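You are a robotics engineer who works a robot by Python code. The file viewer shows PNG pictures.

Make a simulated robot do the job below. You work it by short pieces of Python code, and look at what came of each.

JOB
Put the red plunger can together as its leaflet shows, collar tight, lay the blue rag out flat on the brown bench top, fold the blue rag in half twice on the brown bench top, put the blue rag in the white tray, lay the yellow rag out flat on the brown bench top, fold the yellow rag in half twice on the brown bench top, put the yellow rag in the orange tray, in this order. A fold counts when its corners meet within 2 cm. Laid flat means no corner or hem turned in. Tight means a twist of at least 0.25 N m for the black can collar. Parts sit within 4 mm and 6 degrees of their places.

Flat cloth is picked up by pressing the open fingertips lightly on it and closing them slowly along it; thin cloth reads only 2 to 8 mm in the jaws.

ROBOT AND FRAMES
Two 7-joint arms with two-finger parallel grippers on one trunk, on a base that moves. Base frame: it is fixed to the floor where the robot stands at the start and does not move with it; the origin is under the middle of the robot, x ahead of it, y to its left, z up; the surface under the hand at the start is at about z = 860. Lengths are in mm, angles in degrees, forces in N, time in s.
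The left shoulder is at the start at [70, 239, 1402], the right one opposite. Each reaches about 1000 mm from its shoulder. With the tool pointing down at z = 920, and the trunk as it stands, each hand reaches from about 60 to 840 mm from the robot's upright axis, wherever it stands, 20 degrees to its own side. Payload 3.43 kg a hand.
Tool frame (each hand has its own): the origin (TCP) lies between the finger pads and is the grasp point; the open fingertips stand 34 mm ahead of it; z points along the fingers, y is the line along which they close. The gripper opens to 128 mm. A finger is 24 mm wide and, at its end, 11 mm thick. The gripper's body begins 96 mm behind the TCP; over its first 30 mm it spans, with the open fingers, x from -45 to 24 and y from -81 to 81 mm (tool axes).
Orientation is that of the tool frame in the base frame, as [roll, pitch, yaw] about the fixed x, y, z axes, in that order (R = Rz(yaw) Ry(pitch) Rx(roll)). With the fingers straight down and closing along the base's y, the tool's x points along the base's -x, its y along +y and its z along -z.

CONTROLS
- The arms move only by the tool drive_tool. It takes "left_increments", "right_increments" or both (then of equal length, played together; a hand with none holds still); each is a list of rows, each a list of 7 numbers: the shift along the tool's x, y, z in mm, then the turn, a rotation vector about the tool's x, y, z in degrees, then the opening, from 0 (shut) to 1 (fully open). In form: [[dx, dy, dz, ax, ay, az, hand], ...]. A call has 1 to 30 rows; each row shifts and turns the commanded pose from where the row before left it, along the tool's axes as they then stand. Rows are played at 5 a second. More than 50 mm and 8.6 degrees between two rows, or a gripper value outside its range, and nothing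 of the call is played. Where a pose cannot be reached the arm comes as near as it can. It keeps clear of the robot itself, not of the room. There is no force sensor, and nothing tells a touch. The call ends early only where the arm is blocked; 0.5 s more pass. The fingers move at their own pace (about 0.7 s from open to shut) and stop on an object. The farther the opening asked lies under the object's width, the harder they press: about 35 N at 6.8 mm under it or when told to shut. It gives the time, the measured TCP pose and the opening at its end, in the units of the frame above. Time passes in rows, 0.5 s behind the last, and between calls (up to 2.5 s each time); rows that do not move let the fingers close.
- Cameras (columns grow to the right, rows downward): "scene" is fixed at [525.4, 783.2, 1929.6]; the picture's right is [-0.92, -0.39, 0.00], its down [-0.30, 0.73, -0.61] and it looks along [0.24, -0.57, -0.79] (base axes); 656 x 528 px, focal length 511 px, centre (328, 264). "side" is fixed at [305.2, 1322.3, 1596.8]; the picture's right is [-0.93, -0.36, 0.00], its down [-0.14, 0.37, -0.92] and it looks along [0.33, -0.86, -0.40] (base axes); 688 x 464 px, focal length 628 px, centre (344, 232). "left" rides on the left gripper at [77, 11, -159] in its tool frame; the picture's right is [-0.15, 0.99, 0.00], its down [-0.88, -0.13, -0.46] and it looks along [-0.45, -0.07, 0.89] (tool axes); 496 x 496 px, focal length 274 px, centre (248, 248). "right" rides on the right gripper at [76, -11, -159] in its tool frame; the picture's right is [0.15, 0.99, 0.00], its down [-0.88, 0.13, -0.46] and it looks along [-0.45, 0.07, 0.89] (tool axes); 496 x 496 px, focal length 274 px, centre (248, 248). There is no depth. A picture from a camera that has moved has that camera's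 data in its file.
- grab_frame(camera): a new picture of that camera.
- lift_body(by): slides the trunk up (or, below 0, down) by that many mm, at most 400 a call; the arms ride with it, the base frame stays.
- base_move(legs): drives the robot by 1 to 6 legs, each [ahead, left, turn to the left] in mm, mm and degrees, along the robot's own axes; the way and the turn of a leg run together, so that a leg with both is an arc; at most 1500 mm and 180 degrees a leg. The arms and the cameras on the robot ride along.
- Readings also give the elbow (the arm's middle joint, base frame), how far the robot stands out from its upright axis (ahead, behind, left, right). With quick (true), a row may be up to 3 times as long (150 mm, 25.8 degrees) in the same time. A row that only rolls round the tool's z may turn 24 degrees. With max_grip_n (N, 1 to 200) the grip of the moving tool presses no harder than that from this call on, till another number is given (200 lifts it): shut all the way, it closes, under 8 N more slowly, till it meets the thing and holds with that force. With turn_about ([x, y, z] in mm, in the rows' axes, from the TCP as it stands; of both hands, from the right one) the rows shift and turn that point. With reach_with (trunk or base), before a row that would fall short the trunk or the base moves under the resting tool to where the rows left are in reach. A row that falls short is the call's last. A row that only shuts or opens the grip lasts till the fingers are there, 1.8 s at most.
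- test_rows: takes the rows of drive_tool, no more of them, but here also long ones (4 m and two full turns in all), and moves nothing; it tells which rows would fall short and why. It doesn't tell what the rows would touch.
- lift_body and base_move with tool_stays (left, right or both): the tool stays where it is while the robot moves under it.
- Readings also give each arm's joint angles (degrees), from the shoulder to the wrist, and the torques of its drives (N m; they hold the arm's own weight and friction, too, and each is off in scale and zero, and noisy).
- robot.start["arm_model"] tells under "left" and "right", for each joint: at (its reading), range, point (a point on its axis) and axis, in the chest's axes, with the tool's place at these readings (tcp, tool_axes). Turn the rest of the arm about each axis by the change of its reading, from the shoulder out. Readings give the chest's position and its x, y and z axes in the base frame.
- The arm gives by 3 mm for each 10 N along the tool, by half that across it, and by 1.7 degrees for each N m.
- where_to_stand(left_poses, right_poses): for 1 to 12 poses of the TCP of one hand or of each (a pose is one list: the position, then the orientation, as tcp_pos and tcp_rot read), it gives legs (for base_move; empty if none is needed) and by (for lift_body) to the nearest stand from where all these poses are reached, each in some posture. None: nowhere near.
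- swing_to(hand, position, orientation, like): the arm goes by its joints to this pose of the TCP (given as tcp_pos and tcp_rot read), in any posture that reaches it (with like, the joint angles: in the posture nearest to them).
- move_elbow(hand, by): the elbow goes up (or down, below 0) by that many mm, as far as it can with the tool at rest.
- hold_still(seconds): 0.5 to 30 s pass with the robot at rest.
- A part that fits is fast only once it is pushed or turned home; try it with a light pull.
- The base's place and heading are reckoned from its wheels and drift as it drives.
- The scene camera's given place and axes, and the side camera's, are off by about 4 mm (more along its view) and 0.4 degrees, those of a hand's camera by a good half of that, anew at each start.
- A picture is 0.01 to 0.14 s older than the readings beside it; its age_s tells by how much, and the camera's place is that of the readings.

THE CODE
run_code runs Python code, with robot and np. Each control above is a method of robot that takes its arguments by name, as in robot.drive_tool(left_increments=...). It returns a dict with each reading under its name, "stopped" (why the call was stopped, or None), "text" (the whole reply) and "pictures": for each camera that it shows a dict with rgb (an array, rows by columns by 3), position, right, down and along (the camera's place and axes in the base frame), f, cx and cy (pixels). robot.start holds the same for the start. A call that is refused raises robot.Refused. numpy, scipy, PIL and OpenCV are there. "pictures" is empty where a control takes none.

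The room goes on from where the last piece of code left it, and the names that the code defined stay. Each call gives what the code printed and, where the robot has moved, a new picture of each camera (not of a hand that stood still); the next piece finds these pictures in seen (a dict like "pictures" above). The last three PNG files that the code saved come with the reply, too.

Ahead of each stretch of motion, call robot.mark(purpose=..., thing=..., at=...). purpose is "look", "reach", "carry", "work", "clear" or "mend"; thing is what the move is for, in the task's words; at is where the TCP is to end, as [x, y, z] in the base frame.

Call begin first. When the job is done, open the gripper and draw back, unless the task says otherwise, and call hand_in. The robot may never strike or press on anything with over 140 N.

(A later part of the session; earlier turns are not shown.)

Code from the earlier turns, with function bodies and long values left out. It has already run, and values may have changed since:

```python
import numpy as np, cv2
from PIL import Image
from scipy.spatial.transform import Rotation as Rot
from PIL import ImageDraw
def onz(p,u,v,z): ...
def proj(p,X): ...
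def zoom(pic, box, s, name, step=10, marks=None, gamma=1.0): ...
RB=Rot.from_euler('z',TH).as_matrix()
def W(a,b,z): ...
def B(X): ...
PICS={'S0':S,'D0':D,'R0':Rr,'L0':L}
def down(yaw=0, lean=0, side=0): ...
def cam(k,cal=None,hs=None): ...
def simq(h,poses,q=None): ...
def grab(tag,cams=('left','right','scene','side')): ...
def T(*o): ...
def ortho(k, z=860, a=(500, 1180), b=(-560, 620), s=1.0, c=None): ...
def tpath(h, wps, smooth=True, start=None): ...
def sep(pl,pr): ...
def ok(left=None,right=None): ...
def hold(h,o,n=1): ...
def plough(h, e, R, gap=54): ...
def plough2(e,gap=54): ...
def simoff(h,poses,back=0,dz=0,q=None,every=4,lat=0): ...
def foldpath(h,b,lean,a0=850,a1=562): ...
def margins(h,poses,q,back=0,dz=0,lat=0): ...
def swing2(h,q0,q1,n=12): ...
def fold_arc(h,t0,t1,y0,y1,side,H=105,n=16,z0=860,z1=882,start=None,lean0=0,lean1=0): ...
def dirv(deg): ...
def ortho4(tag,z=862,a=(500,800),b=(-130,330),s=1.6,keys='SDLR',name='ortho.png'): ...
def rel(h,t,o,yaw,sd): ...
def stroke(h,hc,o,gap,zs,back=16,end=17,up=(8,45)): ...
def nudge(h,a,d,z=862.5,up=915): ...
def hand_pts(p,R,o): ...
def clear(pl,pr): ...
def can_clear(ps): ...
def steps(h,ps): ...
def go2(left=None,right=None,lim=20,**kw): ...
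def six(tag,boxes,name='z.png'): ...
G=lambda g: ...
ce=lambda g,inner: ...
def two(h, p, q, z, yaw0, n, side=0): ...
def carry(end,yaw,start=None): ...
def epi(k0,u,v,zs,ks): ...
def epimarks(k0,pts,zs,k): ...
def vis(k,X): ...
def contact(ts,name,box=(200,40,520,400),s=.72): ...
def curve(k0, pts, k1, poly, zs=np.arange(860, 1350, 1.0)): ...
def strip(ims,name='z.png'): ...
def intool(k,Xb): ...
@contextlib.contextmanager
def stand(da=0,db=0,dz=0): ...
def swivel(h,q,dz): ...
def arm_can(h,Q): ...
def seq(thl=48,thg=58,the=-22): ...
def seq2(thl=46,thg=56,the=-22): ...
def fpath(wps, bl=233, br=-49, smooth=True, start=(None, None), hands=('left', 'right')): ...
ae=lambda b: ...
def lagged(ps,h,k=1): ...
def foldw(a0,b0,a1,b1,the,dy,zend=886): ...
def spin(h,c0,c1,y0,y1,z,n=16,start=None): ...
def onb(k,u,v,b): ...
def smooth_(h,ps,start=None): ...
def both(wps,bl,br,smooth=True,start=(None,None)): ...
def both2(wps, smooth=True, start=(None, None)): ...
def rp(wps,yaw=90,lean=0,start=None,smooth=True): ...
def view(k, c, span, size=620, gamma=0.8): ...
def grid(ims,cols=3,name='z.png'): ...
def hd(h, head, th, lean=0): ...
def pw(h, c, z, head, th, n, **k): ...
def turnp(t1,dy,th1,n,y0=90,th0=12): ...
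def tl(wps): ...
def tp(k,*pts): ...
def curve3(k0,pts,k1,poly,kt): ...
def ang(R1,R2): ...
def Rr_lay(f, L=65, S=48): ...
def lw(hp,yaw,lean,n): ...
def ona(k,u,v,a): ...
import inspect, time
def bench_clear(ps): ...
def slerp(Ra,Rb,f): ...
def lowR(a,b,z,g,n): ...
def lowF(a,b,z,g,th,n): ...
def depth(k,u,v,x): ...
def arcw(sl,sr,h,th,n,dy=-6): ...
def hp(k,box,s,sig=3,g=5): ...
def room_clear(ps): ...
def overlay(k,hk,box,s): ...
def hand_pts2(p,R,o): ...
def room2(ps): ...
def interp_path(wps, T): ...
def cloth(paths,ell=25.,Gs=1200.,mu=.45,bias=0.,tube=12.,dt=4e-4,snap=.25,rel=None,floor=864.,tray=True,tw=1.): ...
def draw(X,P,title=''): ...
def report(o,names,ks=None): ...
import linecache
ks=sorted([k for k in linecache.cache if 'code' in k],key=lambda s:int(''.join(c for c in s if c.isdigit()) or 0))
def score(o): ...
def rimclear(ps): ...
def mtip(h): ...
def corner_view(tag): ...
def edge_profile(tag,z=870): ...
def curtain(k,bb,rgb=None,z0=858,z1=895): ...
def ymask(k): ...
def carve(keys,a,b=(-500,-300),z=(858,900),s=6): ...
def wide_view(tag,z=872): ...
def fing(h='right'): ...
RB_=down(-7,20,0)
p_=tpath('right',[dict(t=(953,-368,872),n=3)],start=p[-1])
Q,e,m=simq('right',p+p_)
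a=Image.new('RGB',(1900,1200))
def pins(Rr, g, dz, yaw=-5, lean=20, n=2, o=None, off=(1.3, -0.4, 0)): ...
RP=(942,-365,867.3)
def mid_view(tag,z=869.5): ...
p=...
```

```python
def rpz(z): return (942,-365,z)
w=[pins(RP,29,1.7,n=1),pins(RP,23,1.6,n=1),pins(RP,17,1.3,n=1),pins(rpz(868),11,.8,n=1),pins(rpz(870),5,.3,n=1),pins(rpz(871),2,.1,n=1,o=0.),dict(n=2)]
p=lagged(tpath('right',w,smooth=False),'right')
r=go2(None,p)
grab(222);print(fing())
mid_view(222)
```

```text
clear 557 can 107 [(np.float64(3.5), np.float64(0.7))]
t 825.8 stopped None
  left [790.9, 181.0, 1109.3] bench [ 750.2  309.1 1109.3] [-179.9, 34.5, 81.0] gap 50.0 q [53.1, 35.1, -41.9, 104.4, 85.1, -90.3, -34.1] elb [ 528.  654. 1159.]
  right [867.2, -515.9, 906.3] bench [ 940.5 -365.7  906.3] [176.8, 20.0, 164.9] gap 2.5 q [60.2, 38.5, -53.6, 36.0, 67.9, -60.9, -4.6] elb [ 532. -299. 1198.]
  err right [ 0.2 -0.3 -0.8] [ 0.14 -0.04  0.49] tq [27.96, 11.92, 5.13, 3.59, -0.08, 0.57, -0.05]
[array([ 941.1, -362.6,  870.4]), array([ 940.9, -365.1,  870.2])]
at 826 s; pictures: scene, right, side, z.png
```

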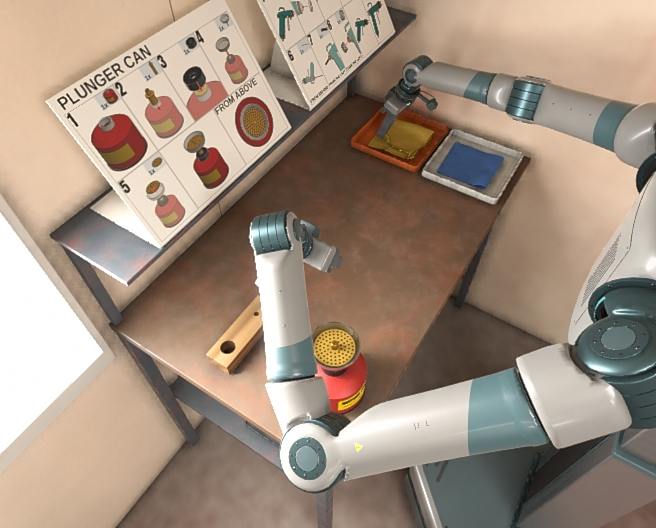

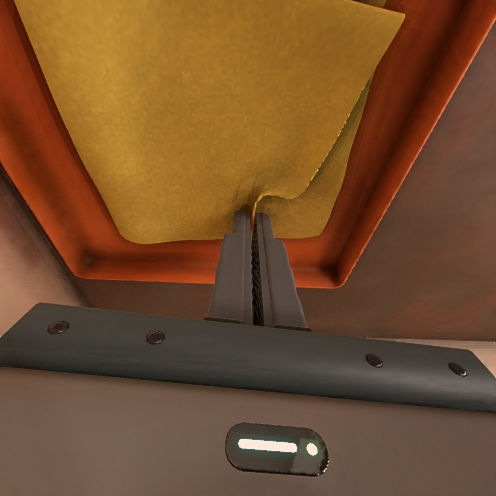

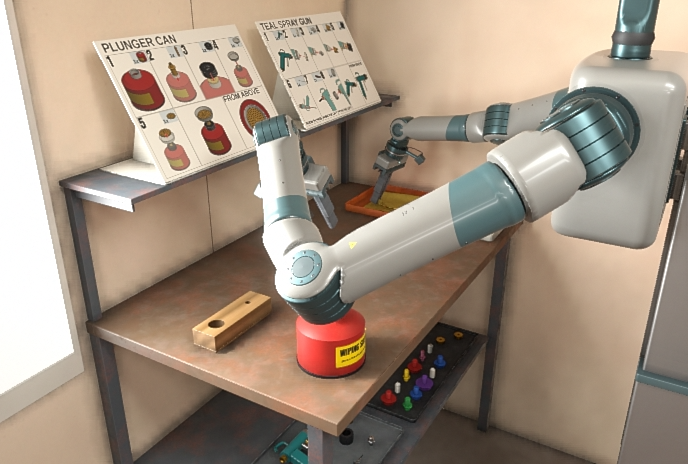

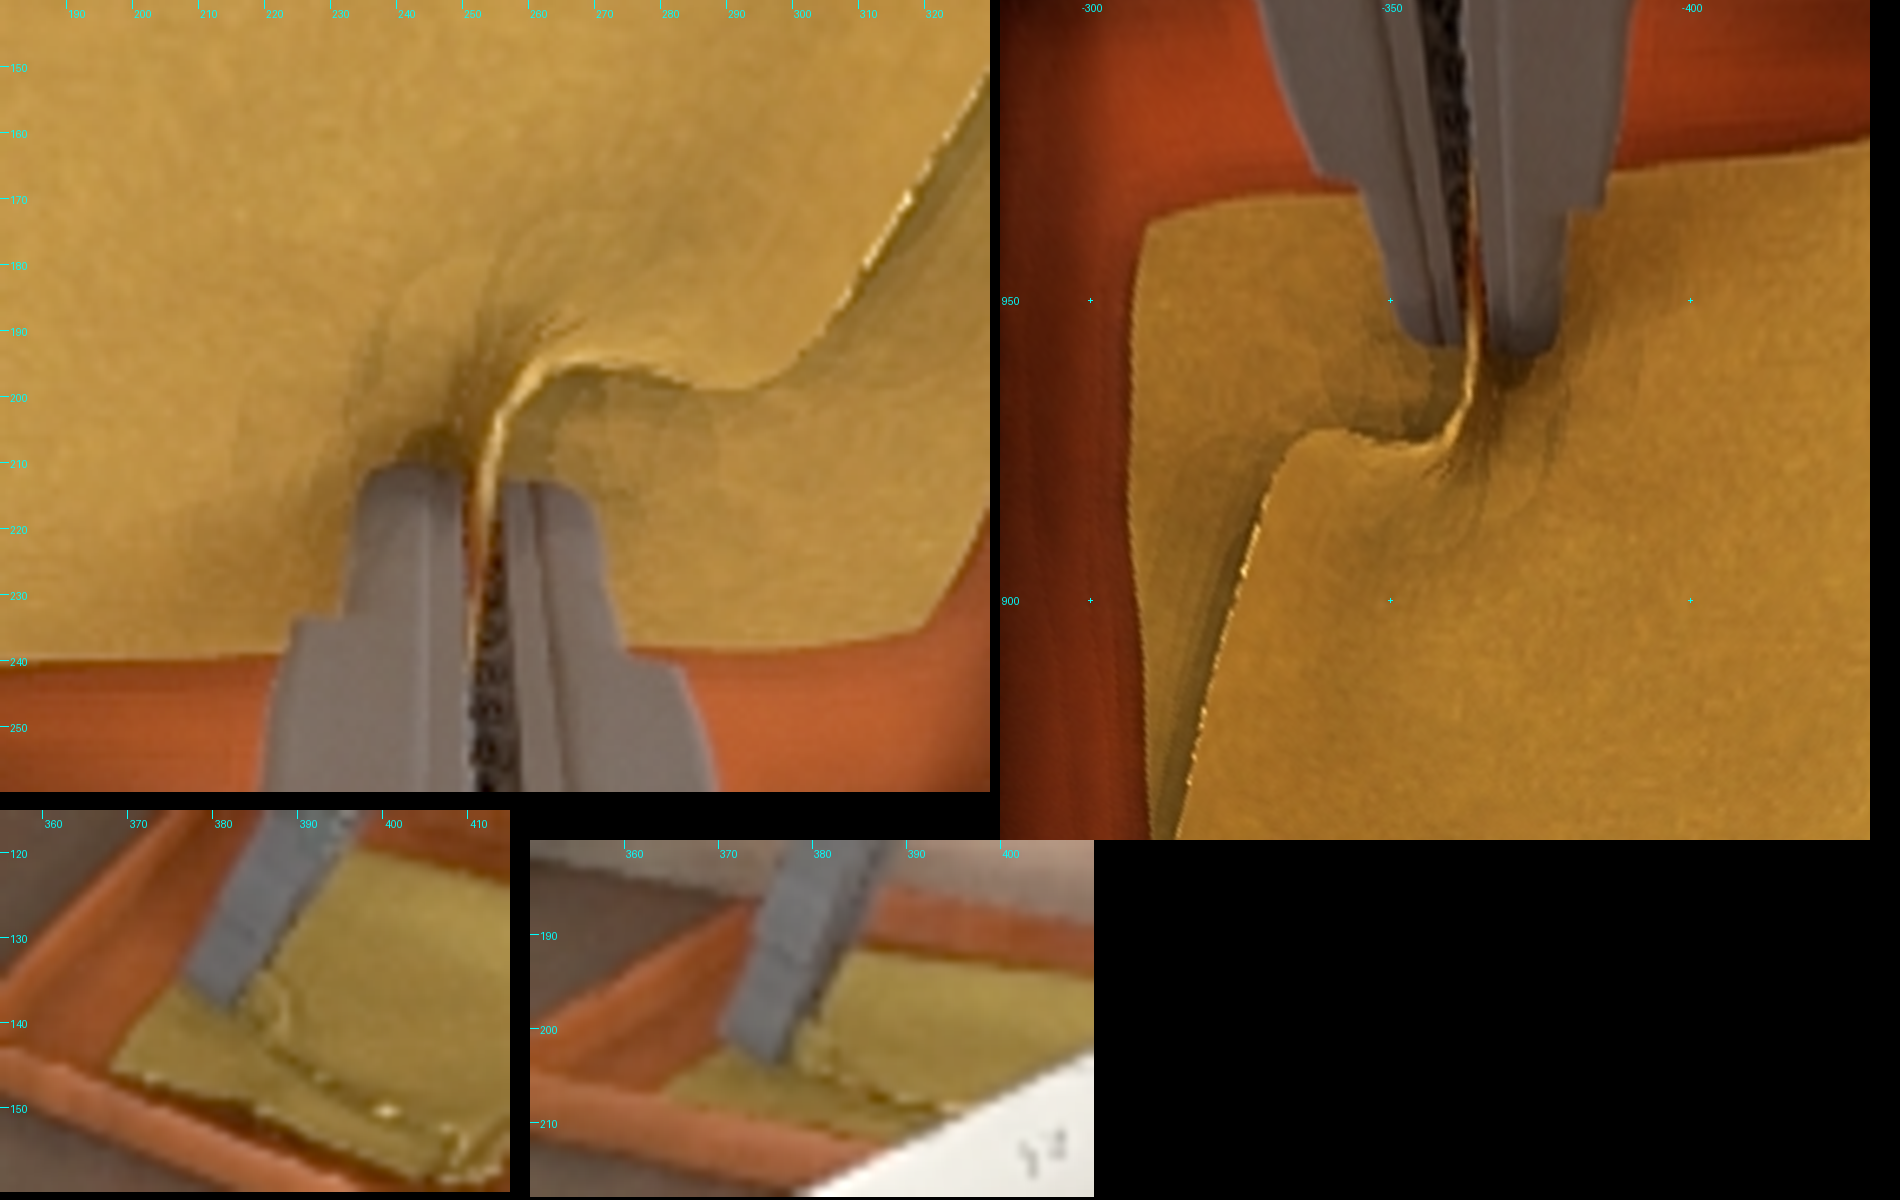

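```python
p=tpath('right',[pins((941,-363,875),2,0,n=2,o=0.),pins((937,-353,877),2,0,n=4,o=0.)])
robot.mark(purpose='work',thing='yellow rag: draw the top corner onto the others',at=[float(x) for x in p[-1][0]])
r=go2(None,p)
grab(223);print(fing())
a=Image.new('RGB',(1900,1200))
for i,t in enumerate((222,223)):
    a.paste(ortho('R%d'%t,869,a=(810,1010),b=(-495,-285),s=4.3),(i*950,0))
    a.paste(zoom(PICS['S%d'%t],(355,110,440,162),6.4,None,gamma=.7),(i*950,865))
a.save('z.png')
```

```text
clear 547 can 107 [(np.float64(2.8), np.float64(1.4))]
t 827.6 stopped None
  left [790.8, 180.9, 1109.3] bench [ 750.1  308.9 1109.3] [-179.9, 34.5, 81.0] gap 50.0 q [53.1, 35.1, -41.9, 104.4, 85.1, -90.3, -34.1] elb [ 531.  657. 1162.]
  right [864.2, -503.5, 913.7] bench [ 935.4 -354.   913.7] [-180.0, 19.9, 165.9] gap 2.4 q [58.9, 40.8, -55.7, 45.2, 63.5, -62.3, 3.6] elb [ 519. -311. 1196.]
  err right [ 0.  -2.4  0.6] [0.01 0.1  0.4 ] tq [27.5, 12.3, 6.14, 4.09, -0.14, 0.49, 0.02]
[array([ 935.8, -352.8,  877.6]), array([ 935.6, -355.2,  877.6])]
at 828 s; pictures: scene, right, side, z.png
```

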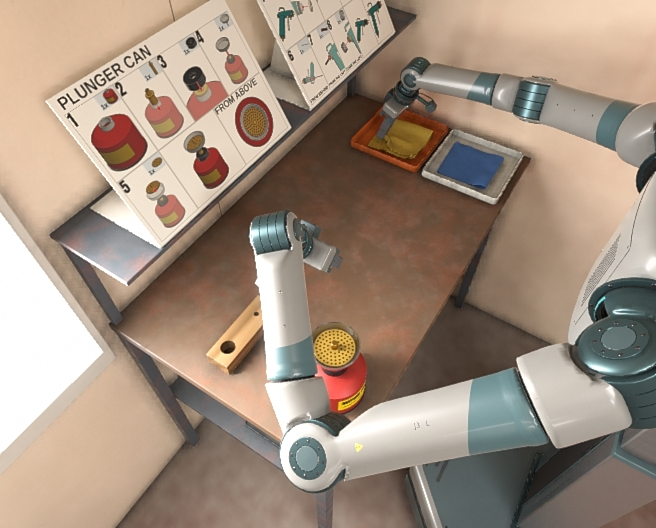

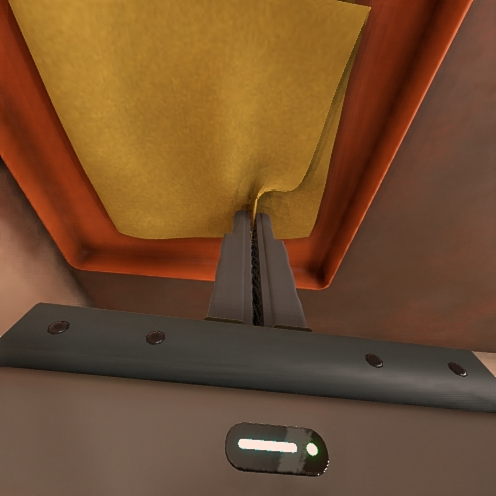

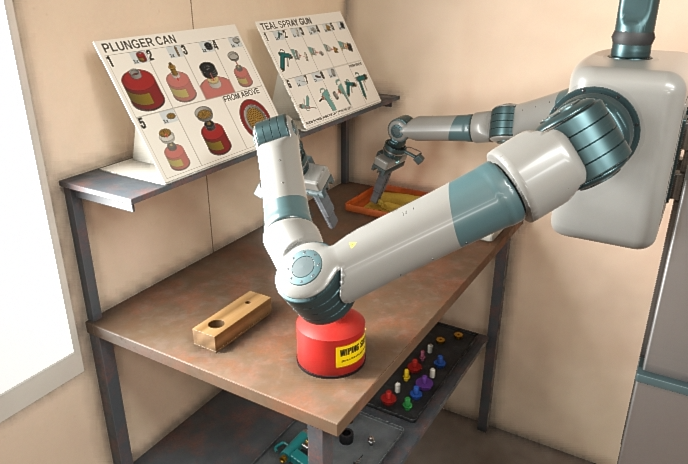

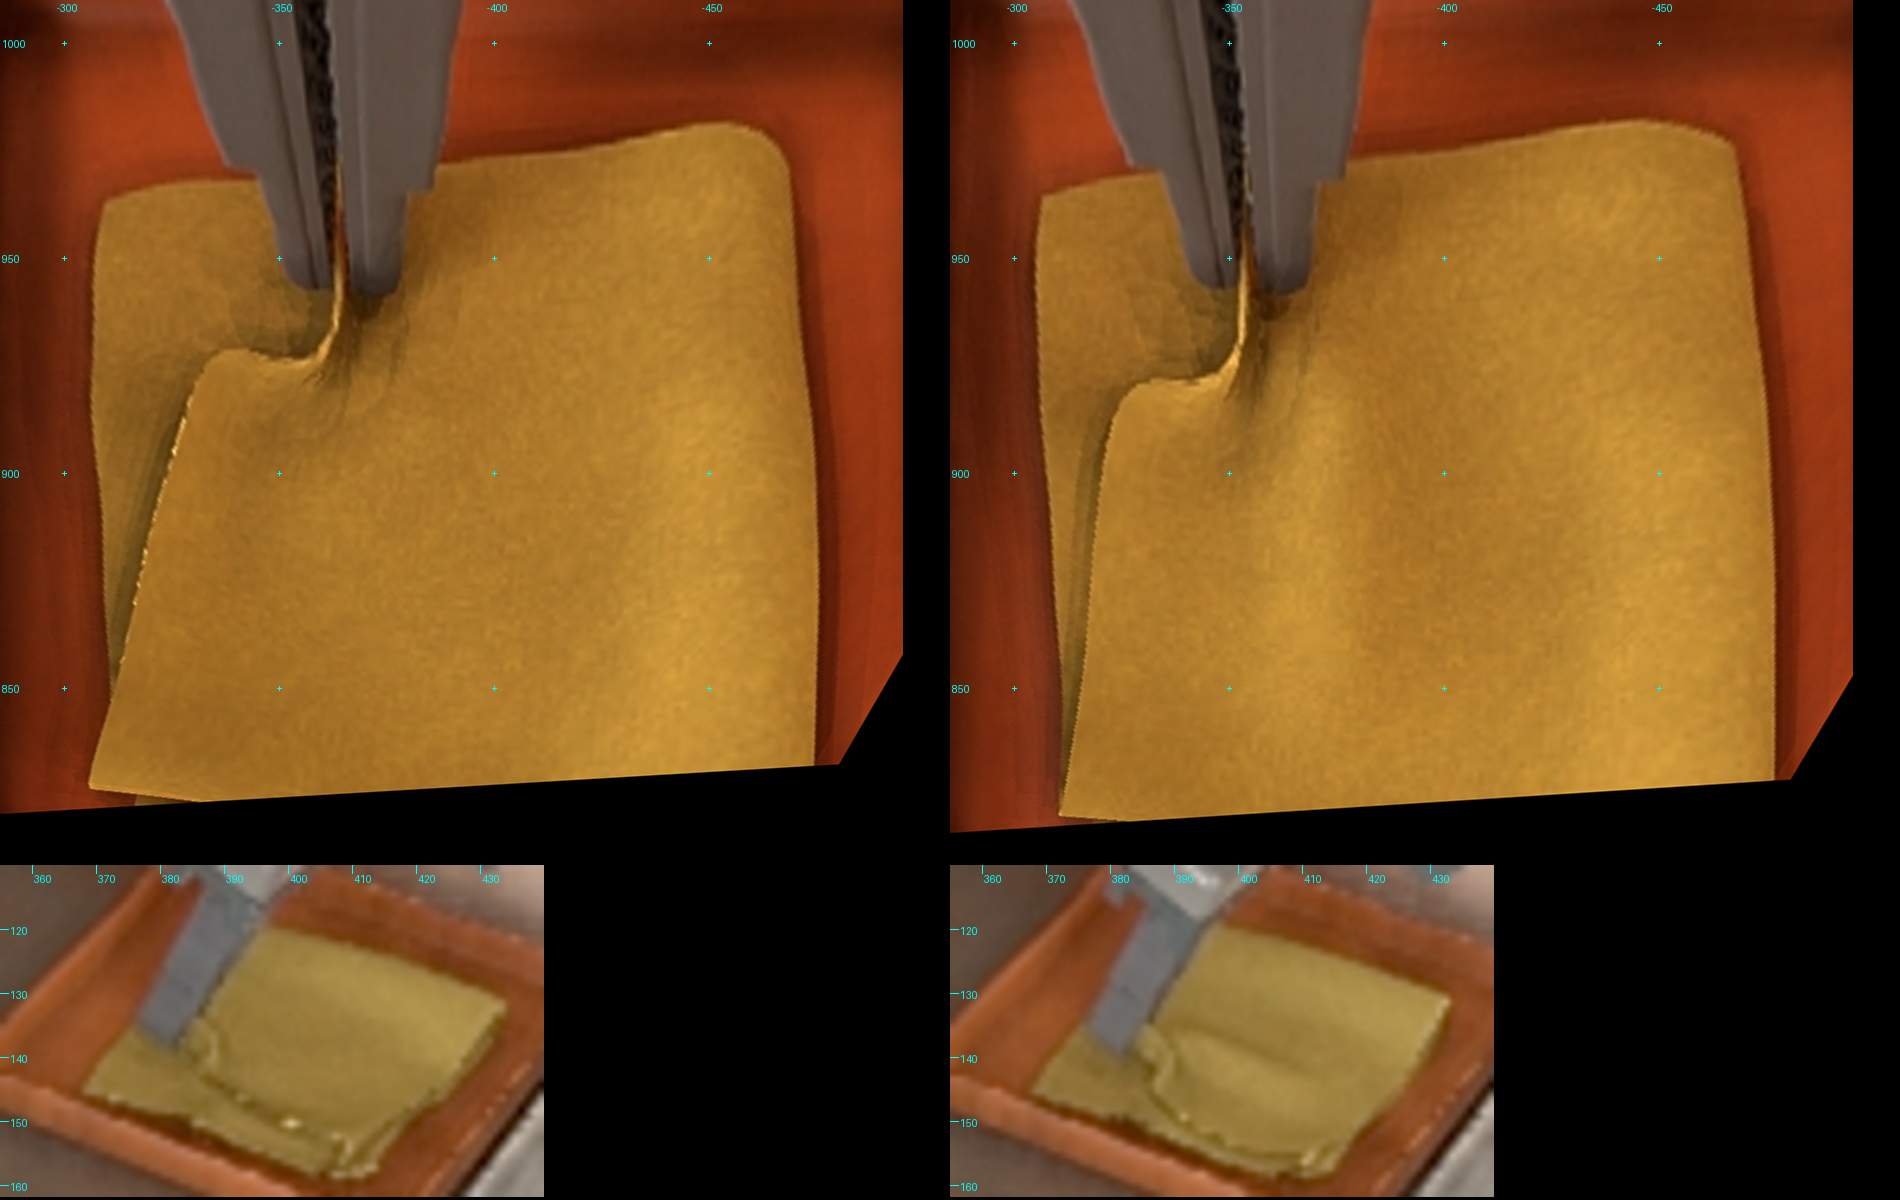

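```python
p=lagged(tpath('right',[pins((937,-352,878),22,0,n=2),pins((937,-350,886),46,0,n=2),pins((937,-346,893),56,0,n=2)],smooth=False),'right')
robot.mark(purpose='clear',thing='yellow rag, top corner',at=[float(x) for x in p[-1][0]])
r=go2(None,p)
grab(224);print(fing())
def full_view(tag,z=870):
    a=Image.new('RGB',(1900,1200))
    a.paste(zoom(PICS['R%d'%tag],(180,140,330,260),6.6,None,gamma=.7),(0,0))
    a.paste(ortho('R%d'%tag,z,a=(810,1010),b=(-495,-285),s=4.2),(1000,0))
    a.paste(zoom(PICS['S%d'%tag],(355,110,440,162),7.4,None,gamma=.7),(0,810))
    a.paste(zoom(PICS['D%d'%tag],(350,180,420,220),8.8,None,gamma=.7),(650,845))
    a.save('z.png')
full_view(224)
```

```text
clear 513 can 107 [(np.float64(8.1), np.float64(0.0))]
t 829.2 stopped None
  left [790.9, 181.0, 1109.2] bench [ 750.2  309.1 1109.2] [-179.9, 34.5, 81.0] gap 50.0 q [53.1, 35.1, -41.9, 104.4, 85.1, -90.3, -34.1] elb [ 531.  657. 1162.]
  right [871.4, -468.4, 928.4] bench [ 936.8 -318.2  928.4] [179.9, 19.9, 166.0] gap 56.4 q [58.7, 41.3, -56.1, 52.7, 61.0, -65.3, 10.8] elb [ 516. -311. 1198.]
  err right [-1.  -0.5 -0.7] [0.1  0.09 0.53] tq [27.43, 12.49, 7.28, 3.71, -0.24, 0.51, 0.05]
[array([ 939.2, -290. ,  892.4]), array([ 934.9, -346.2,  892.3])]
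at 829 s; pictures: scene, right, side, z.png
```

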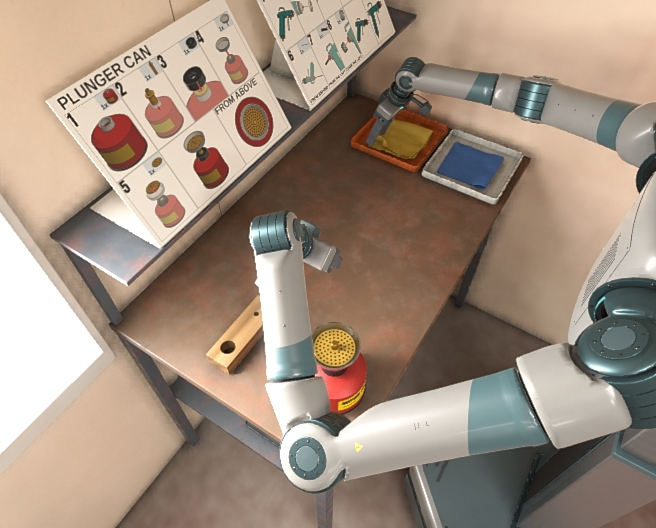

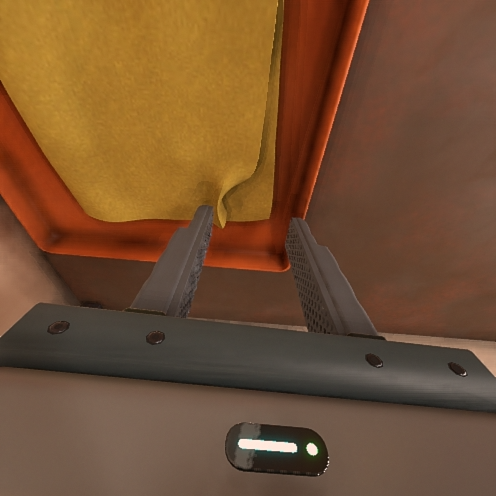

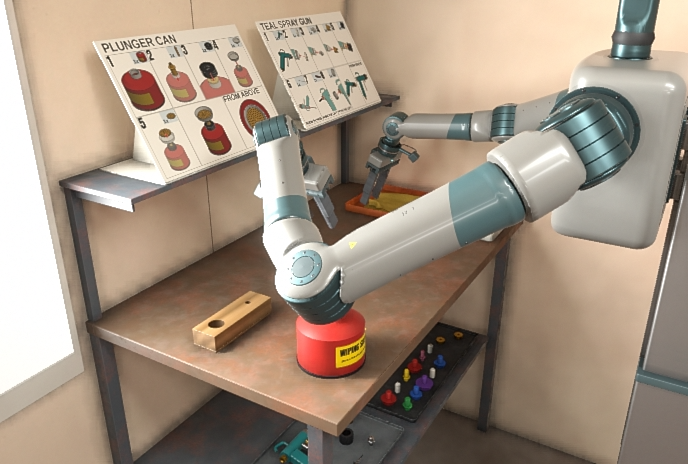

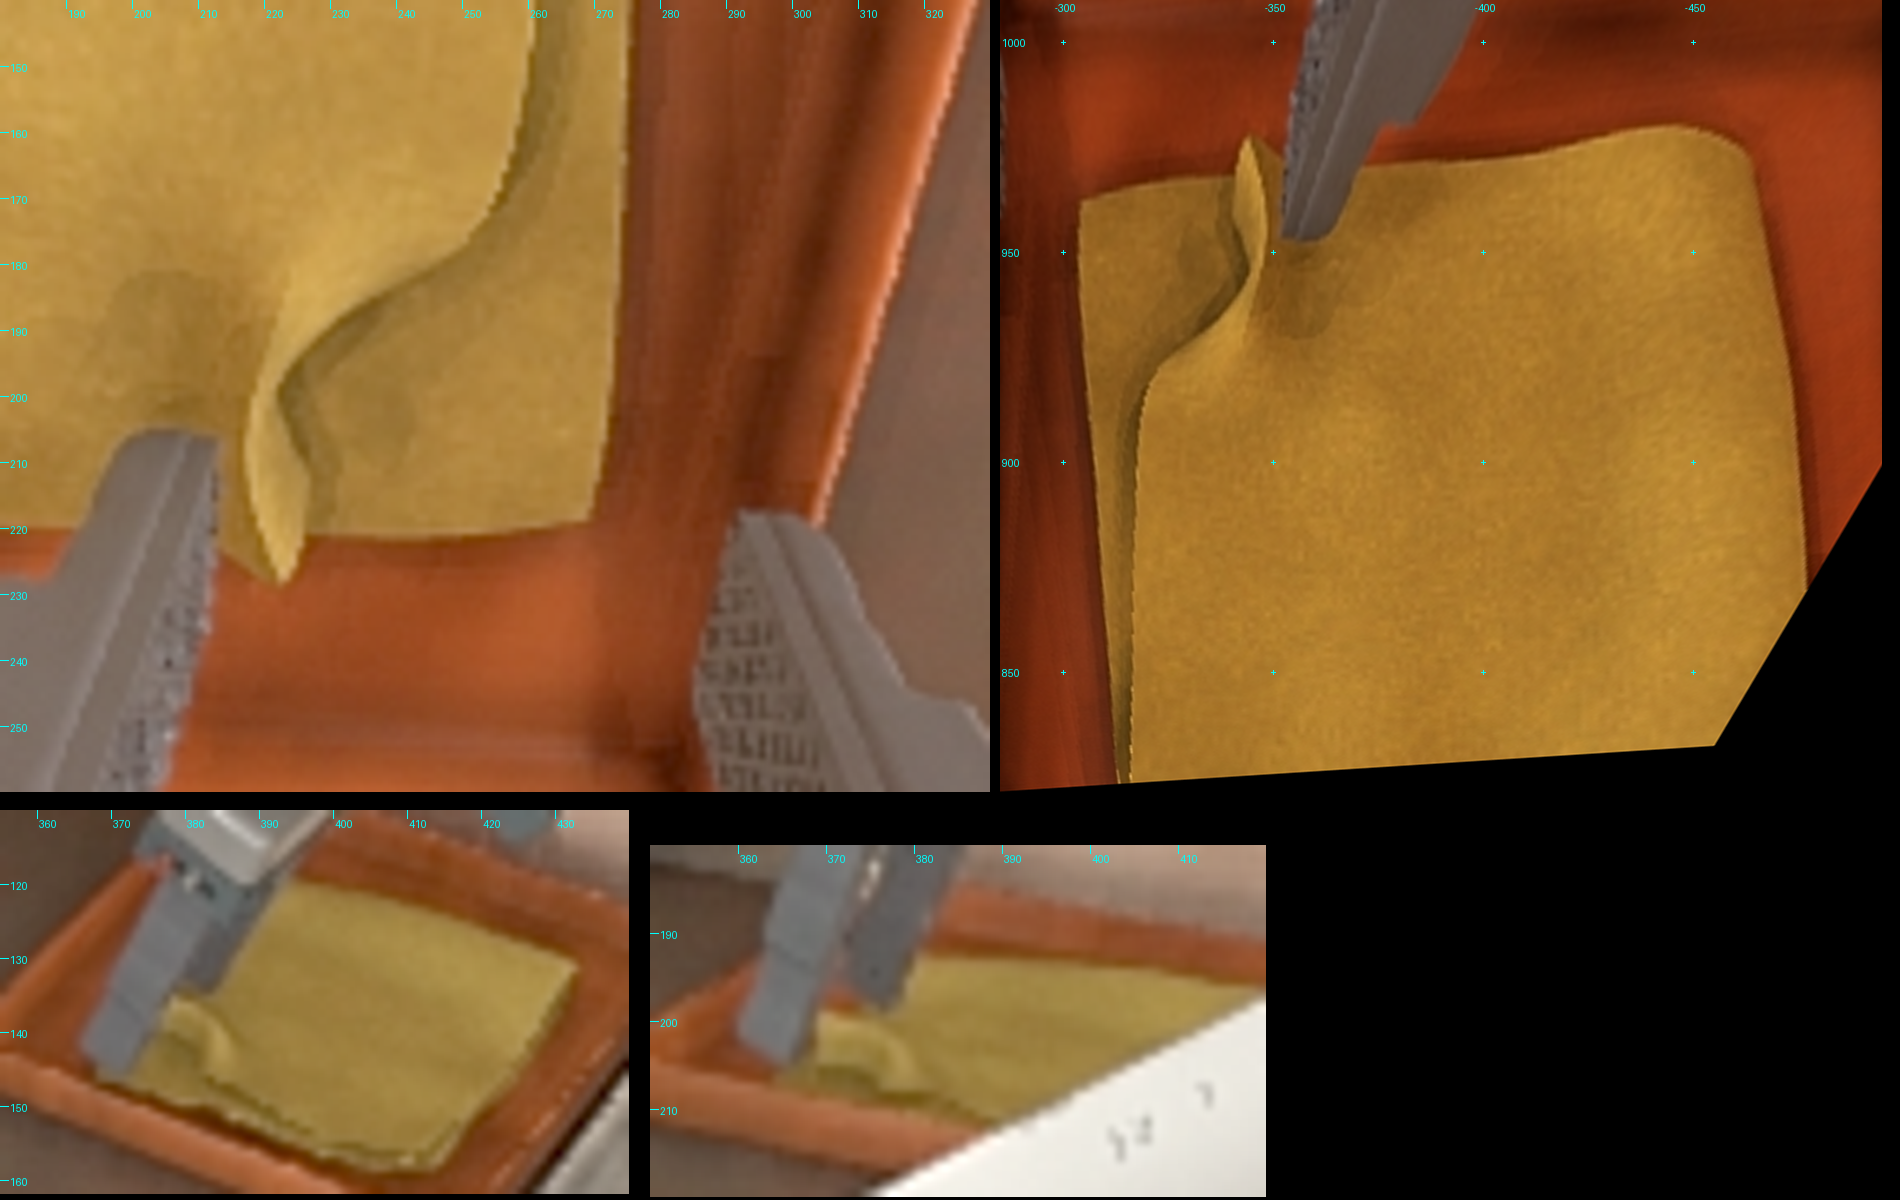

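```python
a=Image.new('RGB',(1900,1300))
a.paste(zoom(PICS['R224'],(205,165,265,235),10,None,gamma=.7),(0,0))
a.paste(zoom(PICS['S224'],(368,128,394,152),26,None,gamma=.7,step=5),(610,0))
a.paste(zoom(PICS['D224'],(362,193,386,212),25,None,gamma=.7,step=5),(1295,0))
a.paste(hp('R224',(205,165,265,235),8,sig=4,g=7),(0,720))
def epi(k0,u,v,k1,box,s,im,off,zs=(870,875,880,885,890,895)):
    d=ImageDraw.Draw(im)
    for z in zs:
        uv=(proj(cam(k1),onz(cam(k0),u,v,z))-np.array(box[:2]))*s+off;d.ellipse([uv[0]-2,uv[1]-2,uv[0]+2,uv[1]+2],fill=(0,255,0) if z%10==0 else (0,0,255))
for u,v in[(222,228.5),(217,206),(221.5,200),(226,212),(250,177),(226,221)]:
    epi('R224',u,v,'S224',(368,128),26,a,np.array([610,0]));epi('R224',u,v,'D224',(362,193),25,a,np.array([1295,0]))
    print((u,v),[B(onz(cam('R224'),u,v,z)).round().tolist() for z in(870,880,890)])
a.save('z.png')
```

```text
(222, 228.5) [[978.0, -345.0, 870.0], [968.0, -343.0, 880.0], [959.0, -342.0, 890.0]]
(217, 206) [[953.0, -348.0, 870.0], [945.0, -347.0, 880.0], [937.0, -346.0, 890.0]]
(221.5, 200) [[946.0, -345.0, 870.0], [938.0, -344.0, 880.0], [931.0, -342.0, 890.0]]
(226, 212) [[958.0, -341.0, 870.0], [950.0, -340.0, 880.0], [942.0, -339.0, 890.0]]
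(250, 177) [[923.0, -323.0, 870.0], [916.0, -323.0, 880.0], [910.0, -323.0, 890.0]]
(226, 221) [[968.0, -341.0, 870.0], [960.0, -340.0, 880.0], [951.0, -339.0, 890.0]]
at 829 s; pictures: z.png
```

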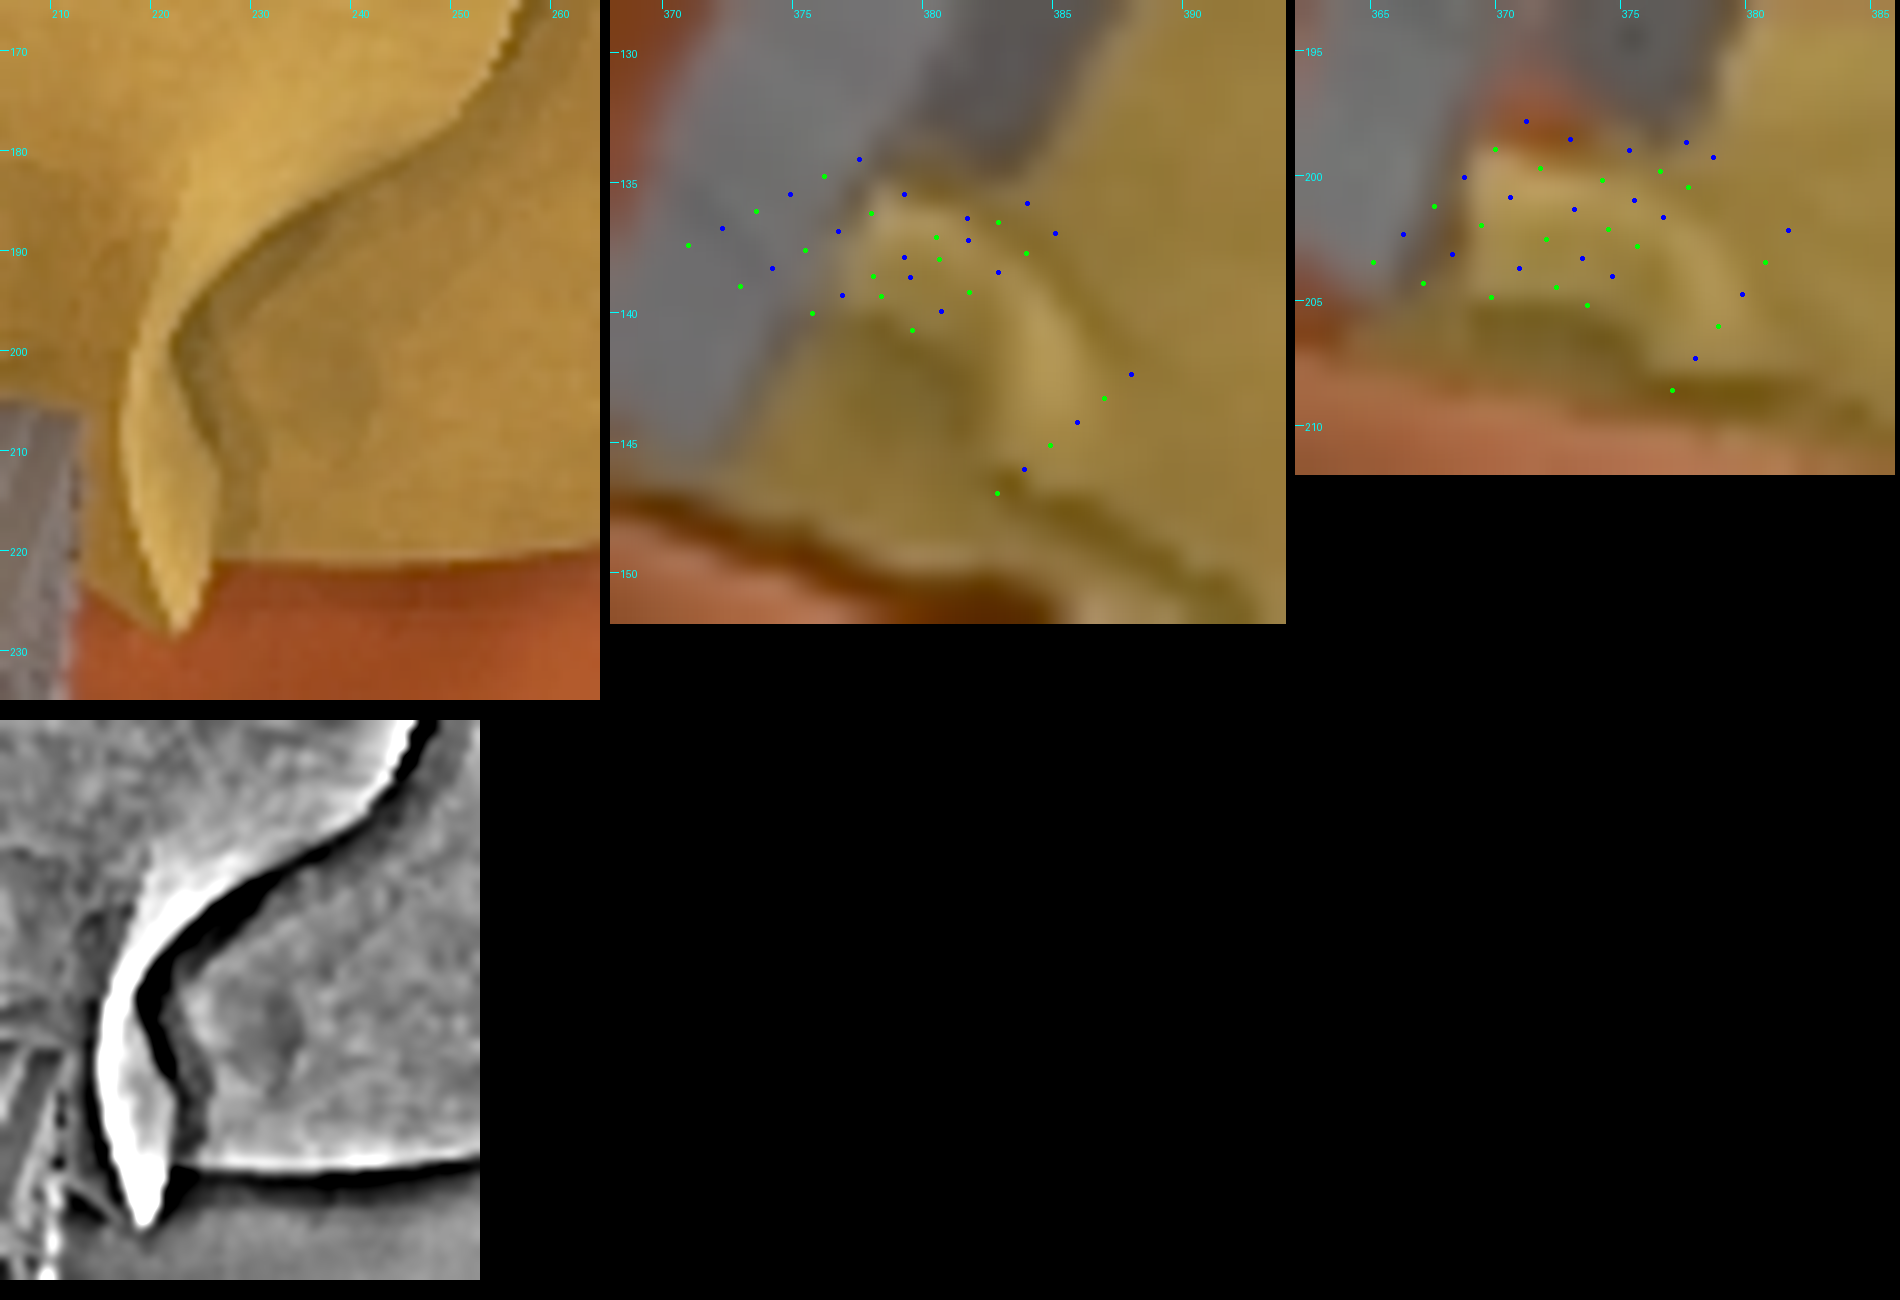

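```python
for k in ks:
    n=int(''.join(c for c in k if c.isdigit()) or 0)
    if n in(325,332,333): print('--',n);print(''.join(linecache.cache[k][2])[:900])
ims=[]
for t in(175,176,177):
    for c in 'DSLR':
        k=c+str(t)
        if k in PICS:
            for cc in((505,250,852),(505,-60,852)):
                uv=proj(cam(k),W(*cc))
                if 20<uv[0]<PICS[k]['rgb'].shape[1]-20 and 20<uv[1]<PICS[k]['rgb'].shape[0]-20: ims.append(view(k,cc,150,size=370))
grid(ims,5,'z.png')
```

```text
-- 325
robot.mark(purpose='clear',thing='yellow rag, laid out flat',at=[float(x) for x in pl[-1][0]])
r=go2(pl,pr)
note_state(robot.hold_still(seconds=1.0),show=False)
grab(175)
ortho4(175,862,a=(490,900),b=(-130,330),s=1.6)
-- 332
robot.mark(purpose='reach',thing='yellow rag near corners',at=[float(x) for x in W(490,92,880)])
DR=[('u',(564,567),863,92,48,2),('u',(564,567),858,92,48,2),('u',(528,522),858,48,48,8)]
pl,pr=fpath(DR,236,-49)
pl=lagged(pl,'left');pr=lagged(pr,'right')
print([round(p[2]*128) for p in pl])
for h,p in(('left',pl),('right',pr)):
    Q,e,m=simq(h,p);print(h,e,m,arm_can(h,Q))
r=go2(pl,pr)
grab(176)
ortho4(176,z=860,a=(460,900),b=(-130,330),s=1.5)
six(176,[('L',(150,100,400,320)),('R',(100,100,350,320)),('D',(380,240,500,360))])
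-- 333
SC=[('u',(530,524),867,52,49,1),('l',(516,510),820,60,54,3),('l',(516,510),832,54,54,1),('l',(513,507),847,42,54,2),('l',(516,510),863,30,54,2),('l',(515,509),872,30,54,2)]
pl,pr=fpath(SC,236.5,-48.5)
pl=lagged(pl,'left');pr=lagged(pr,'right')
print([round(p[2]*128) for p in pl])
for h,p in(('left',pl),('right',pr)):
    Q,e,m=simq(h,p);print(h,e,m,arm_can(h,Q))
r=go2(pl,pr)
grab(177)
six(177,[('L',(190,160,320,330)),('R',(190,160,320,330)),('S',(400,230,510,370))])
at 829 s; pictures: z.png
```

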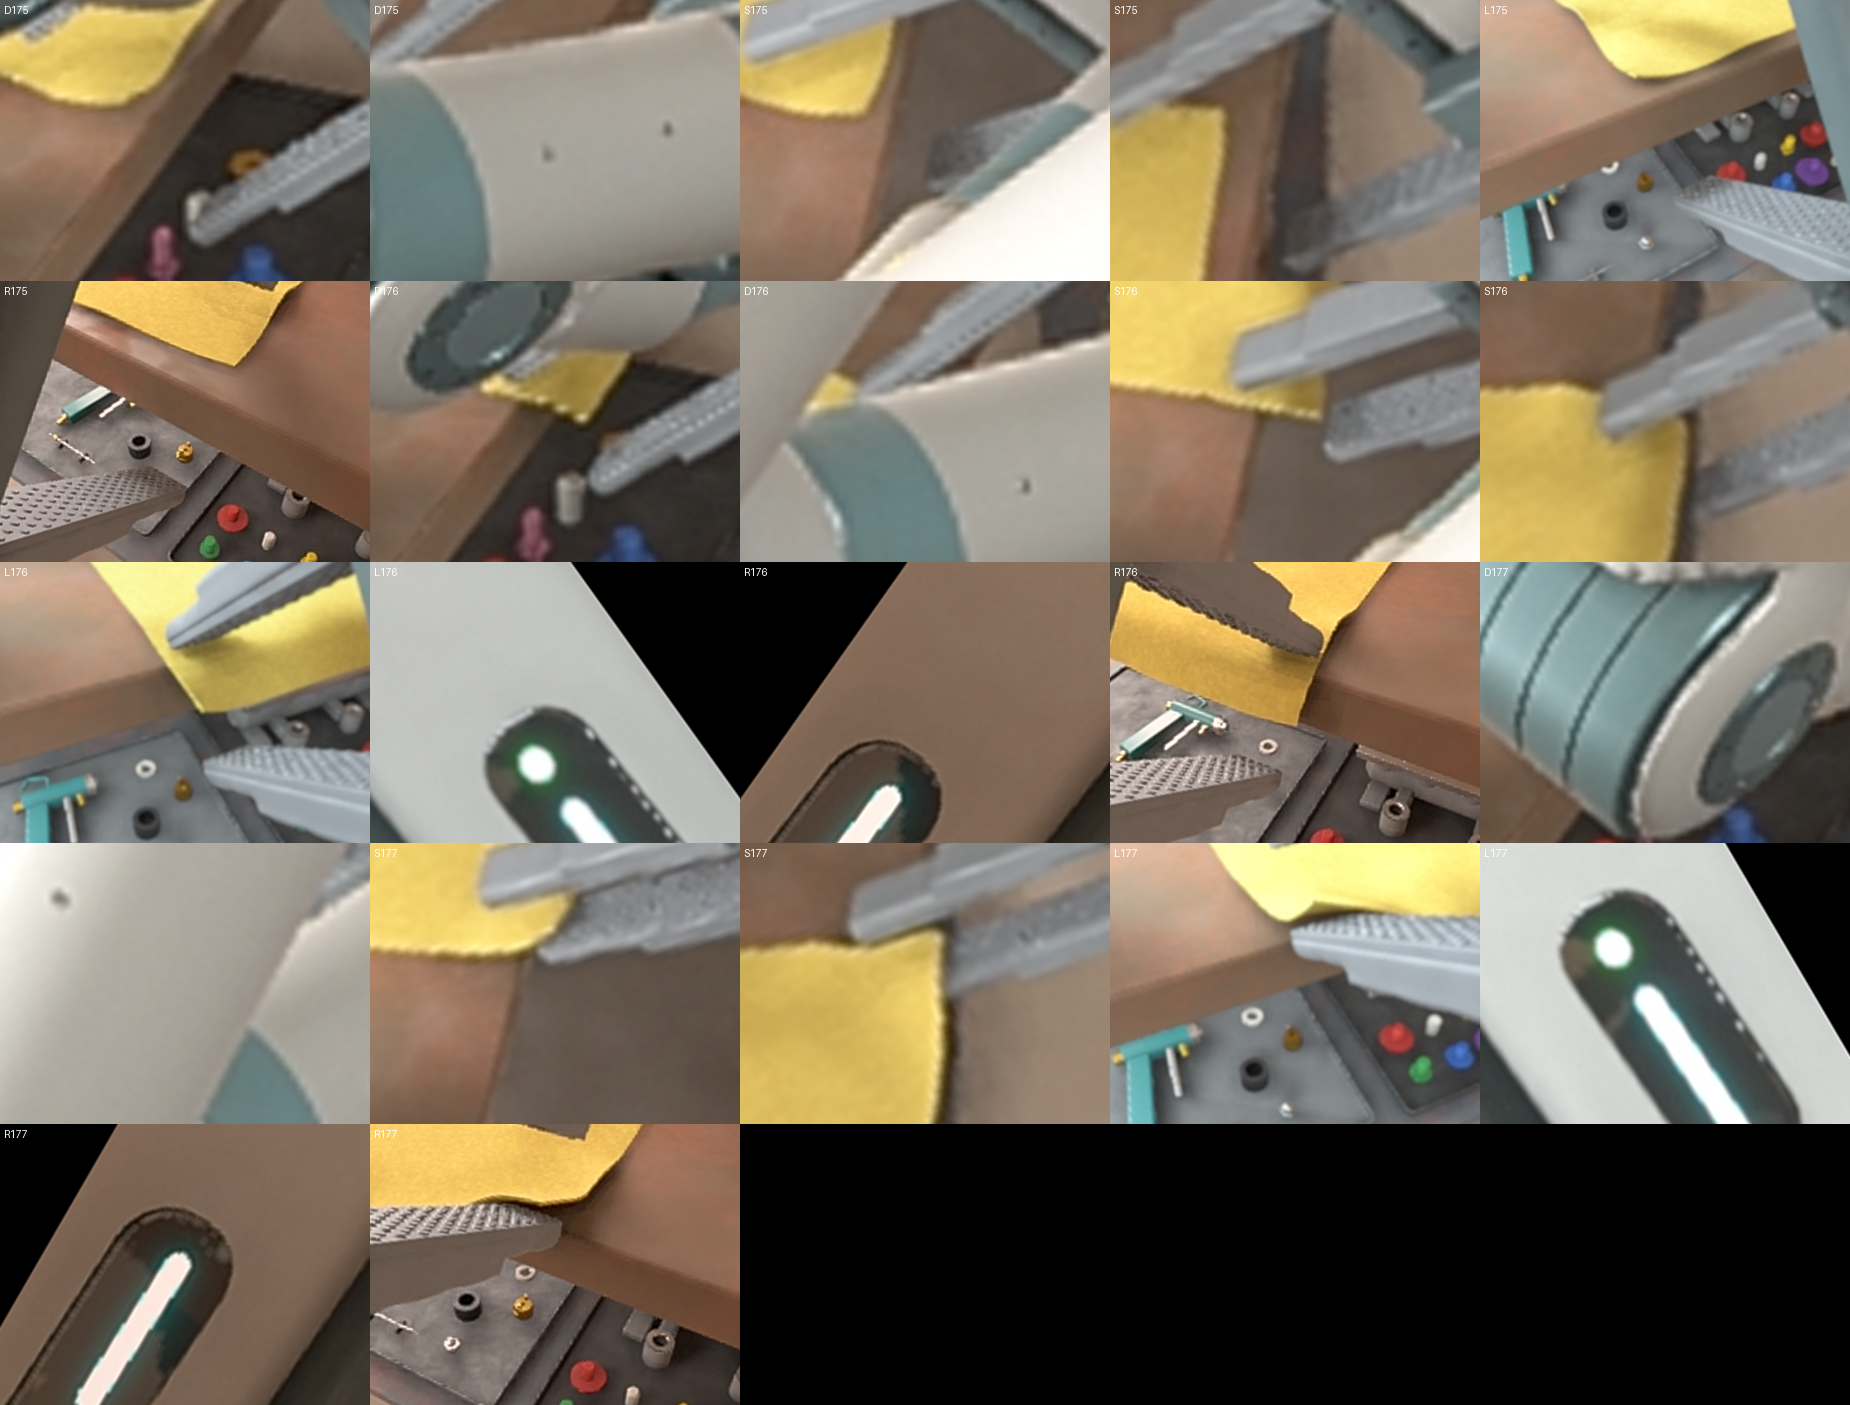

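```python
def chain(fpaths,ell,mu,muf=1.0,T=2.2,dt=1e-4,damp=8.,grip=None):
    # 2-D strip, x = bench b, free edge first; fpaths: list of functions t->(x of left finger's face, z of its bottom)
    nb=len(fpaths);h=20.;N=8;g=9810.;z0=870.;ell=np.array(ell,float)[:,None,None];mu=np.array(mu,float)[:,None]
    X=np.zeros((nb,N,2));X[:,0]=(-342,z0);X[:,1]=(-342.5,z0+20);X[:,2]=(-355,z0+4.4)
    X[:,3]=(-374.5,z0)
    for i in range(4,N): X[:,i]=X[:,i-1]+(-20,0)
    m=np.ones(N);m[0]=.5;V=np.zeros_like(X);kb=ell**3*g/h**4;out=[];Ts=np.arange(0,T,dt)
    FP=np.array([[f(t) for t in Ts[::50]] for f in fpaths]);FP=np.stack([np.stack([np.interp(Ts,Ts[::50],FP[i,:,j]) for j in(0,1)],-1) for i in range(nb)])
    ss=np.linspace(0,1,21)[:-1]
    for it,t in enumerate(Ts):
        F=np.zeros_like(X);F[...,1]-=g*m
        d=X[:,1:]-X[:,:-1];n=np.linalg.norm(d,axis=-1,keepdims=True);f=3e6*(1-h/n)*d;F[:,1:]-=f;F[:,:-1]+=f
        c=kb*(X[:,2:]-2*X[:,1:-1]+X[:,:-2]);F[:,2:]-=c;F[:,:-2]-=c;F[:,1:-1]+=2*c
        fp=FP[:,it];fv=(FP[:,it]-FP[:,max(it-1,0)])/dt
        for s in range(3):
            P=X[:,s,None]*(1-ss)[None,:,None]+X[:,s+1,None]*ss[None,:,None];Vp=V[:,s,None]*(1-ss)[None,:,None]+V[:,s+1,None]*ss[None,:,None]-fv[:,None]
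            q=np.stack([np.clip(P[...,0],fp[:,:1],fp[:,:1]+8),np.maximum(P[...,1],fp[:,1:])],-1);dd=P-q;dn=np.linalg.norm(dd,axis=-1,keepdims=True)+1e-9
            nn=dd/dn;fn=1.5e5*np.maximum(1.5-dn,0);vt=Vp-(Vp*nn).sum(-1,keepdims=True)*nn
            ff=fn*nn-muf*fn*vt/(np.linalg.norm(vt,axis=-1,keepdims=True)+6)
            F[:,s]+=(ff*(1-ss)[None,:,None]).sum(1);F[:,s+1]+=(ff*ss[None,:,None]).sum(1)
        V+=dt*F/m[None,:,None];V*=1-dt*damp
        dv=((V[:,1:]-V[:,:-1])*d/n).sum(-1,keepdims=True)*d/n*.02;V[:,1:]-=dv;V[:,:-1]+=dv
        vn=np.maximum(z0-(X[...,1]+dt*V[...,1]),0)/dt;V[...,1]+=vn;V[...,0]=np.sign(V[...,0])*np.maximum(np.abs(V[...,0])-mu*vn,0)
        V[:,-1]=0;X+=dt*V
        if it%1000==0 or it==len(Ts)-1: out.append((t,X.copy(),fp.copy()))
    return out
def fpth(w):
    w=np.array(w,float);return lambda t:(np.interp(t,w[:,0],w[:,1]),np.interp(t,w[:,0],w[:,2]))
ST_={'none':[(0,-300,920),(9,-300,920)]}
for z in(889,887,884,880):
    for x in(-352,-360,-372): ST_['z%d x%d'%(z,x)]=[(0,-330,z),(.3,-335,z),(1.1,x,z),(1.4,x,z),(1.9,x+14,z+16),(9,x+14,z+16)]
par=[(20,.8),(23,.8),(23,1.2),(26,1.2)]
t0=time.time();o=chain([fpth(ST_[k]) for k in ST_ for _ in par],[p[0] for _ in ST_ for p in par],[p[1] for _ in ST_ for p in par]);print(time.time()-t0)
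X=o[-1][1].reshape(len(ST_),len(par),8,2);Xm=o[14][1].reshape(len(ST_),len(par),8,2)
for k,x,xm in zip(ST_,X,Xm): print(k,'end edge',x[:,0,0].round(),'top',x[:,:,1].max(1).round(),'| held edge',xm[:,0].round().tolist())
```

```text
50.6443567276001
none end edge [-342. -342. -342. -342.] top [890. 890. 890. 890.] | held edge [[-342.0, 870.0], [-342.0, 870.0], [-342.0, 870.0], [-342.0, 870.0]]
z889 x-352 end edge [-314. -315. -315. -314.] top [870. 870. 870. 870.] | held edge [[-314.0, 870.0], [-315.0, 870.0], [-315.0, 870.0], [-314.0, 870.0]]
z889 x-360 end edge [-315. -315. -315. -314.] top [870. 870. 870. 870.] | held edge [[-315.0, 870.0], [-315.0, 870.0], [-315.0, 870.0], [-314.0, 870.0]]
z889 x-372 end edge [-355. -314. -314. -315.] top [870. 870. 870. 870.] | held edge [[-355.0, 870.0], [-314.0, 870.0], [-314.0, 870.0], [-315.0, 870.0]]
z887 x-352 end edge [-354. -315. -315. -314.] top [870. 870. 870. 870.] | held edge [[-353.0, 870.0], [-315.0, 870.0], [-352.0, 870.0], [-314.0, 870.0]]
z887 x-360 end edge [-355. -355. -355. -315.] top [870. 870. 870. 870.] | held edge [[-355.0, 870.0], [-355.0, 870.0], [-355.0, 870.0], [-315.0, 870.0]]
z887 x-372 end edge [-355. -355. -355. -315.] top [870. 870. 870. 870.] | held edge [[-355.0, 870.0], [-355.0, 870.0], [-355.0, 870.0], [-315.0, 870.0]]
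z884 x-352 end edge [-355. -315. -315. -315.] top [870. 870. 870. 870.] | held edge [[-353.0, 870.0], [-353.0, 870.0], [-353.0, 870.0], [-354.0, 870.0]]
z884 x-360 end edge [-355. -349. -349. -348.] top [870. 907. 907. 908.] | held edge [[-355.0, 870.0], [-355.0, 870.0], [-355.0, 870.0], [-358.0, 870.0]]
z884 x-372 end edge [-355. -355. -355. -315.] top [870. 870. 870. 870.] | held edge [[-355.0, 870.0], [-355.0, 870.0], [-355.0, 870.0], [-359.0, 870.0]]
z880 x-352 end edge [-354. -315. -315. -315.] top [870. 870. 870. 870.] | held edge [[-353.0, 870.0], [-354.0, 870.0], [-353.0, 870.0], [-354.0, 870.0]]
z880 x-360 end edge [-355. -348. -348. -348.] top [870. 909. 909. 909.] | held edge [[-355.0, 870.0], [-355.0, 870.0], [-355.0, 870.0], [-357.0, 870.0]]
z880 x-372 end edge [-355. -354. -355. -314.] top [870. 870. 870. 870.] | held edge [[-355.0, 870.0], [-354.0, 870.0], [-355.0, 870.0], [-357.0, 870.0]]
at 829 s; pictures: none, as the robot has not moved
```

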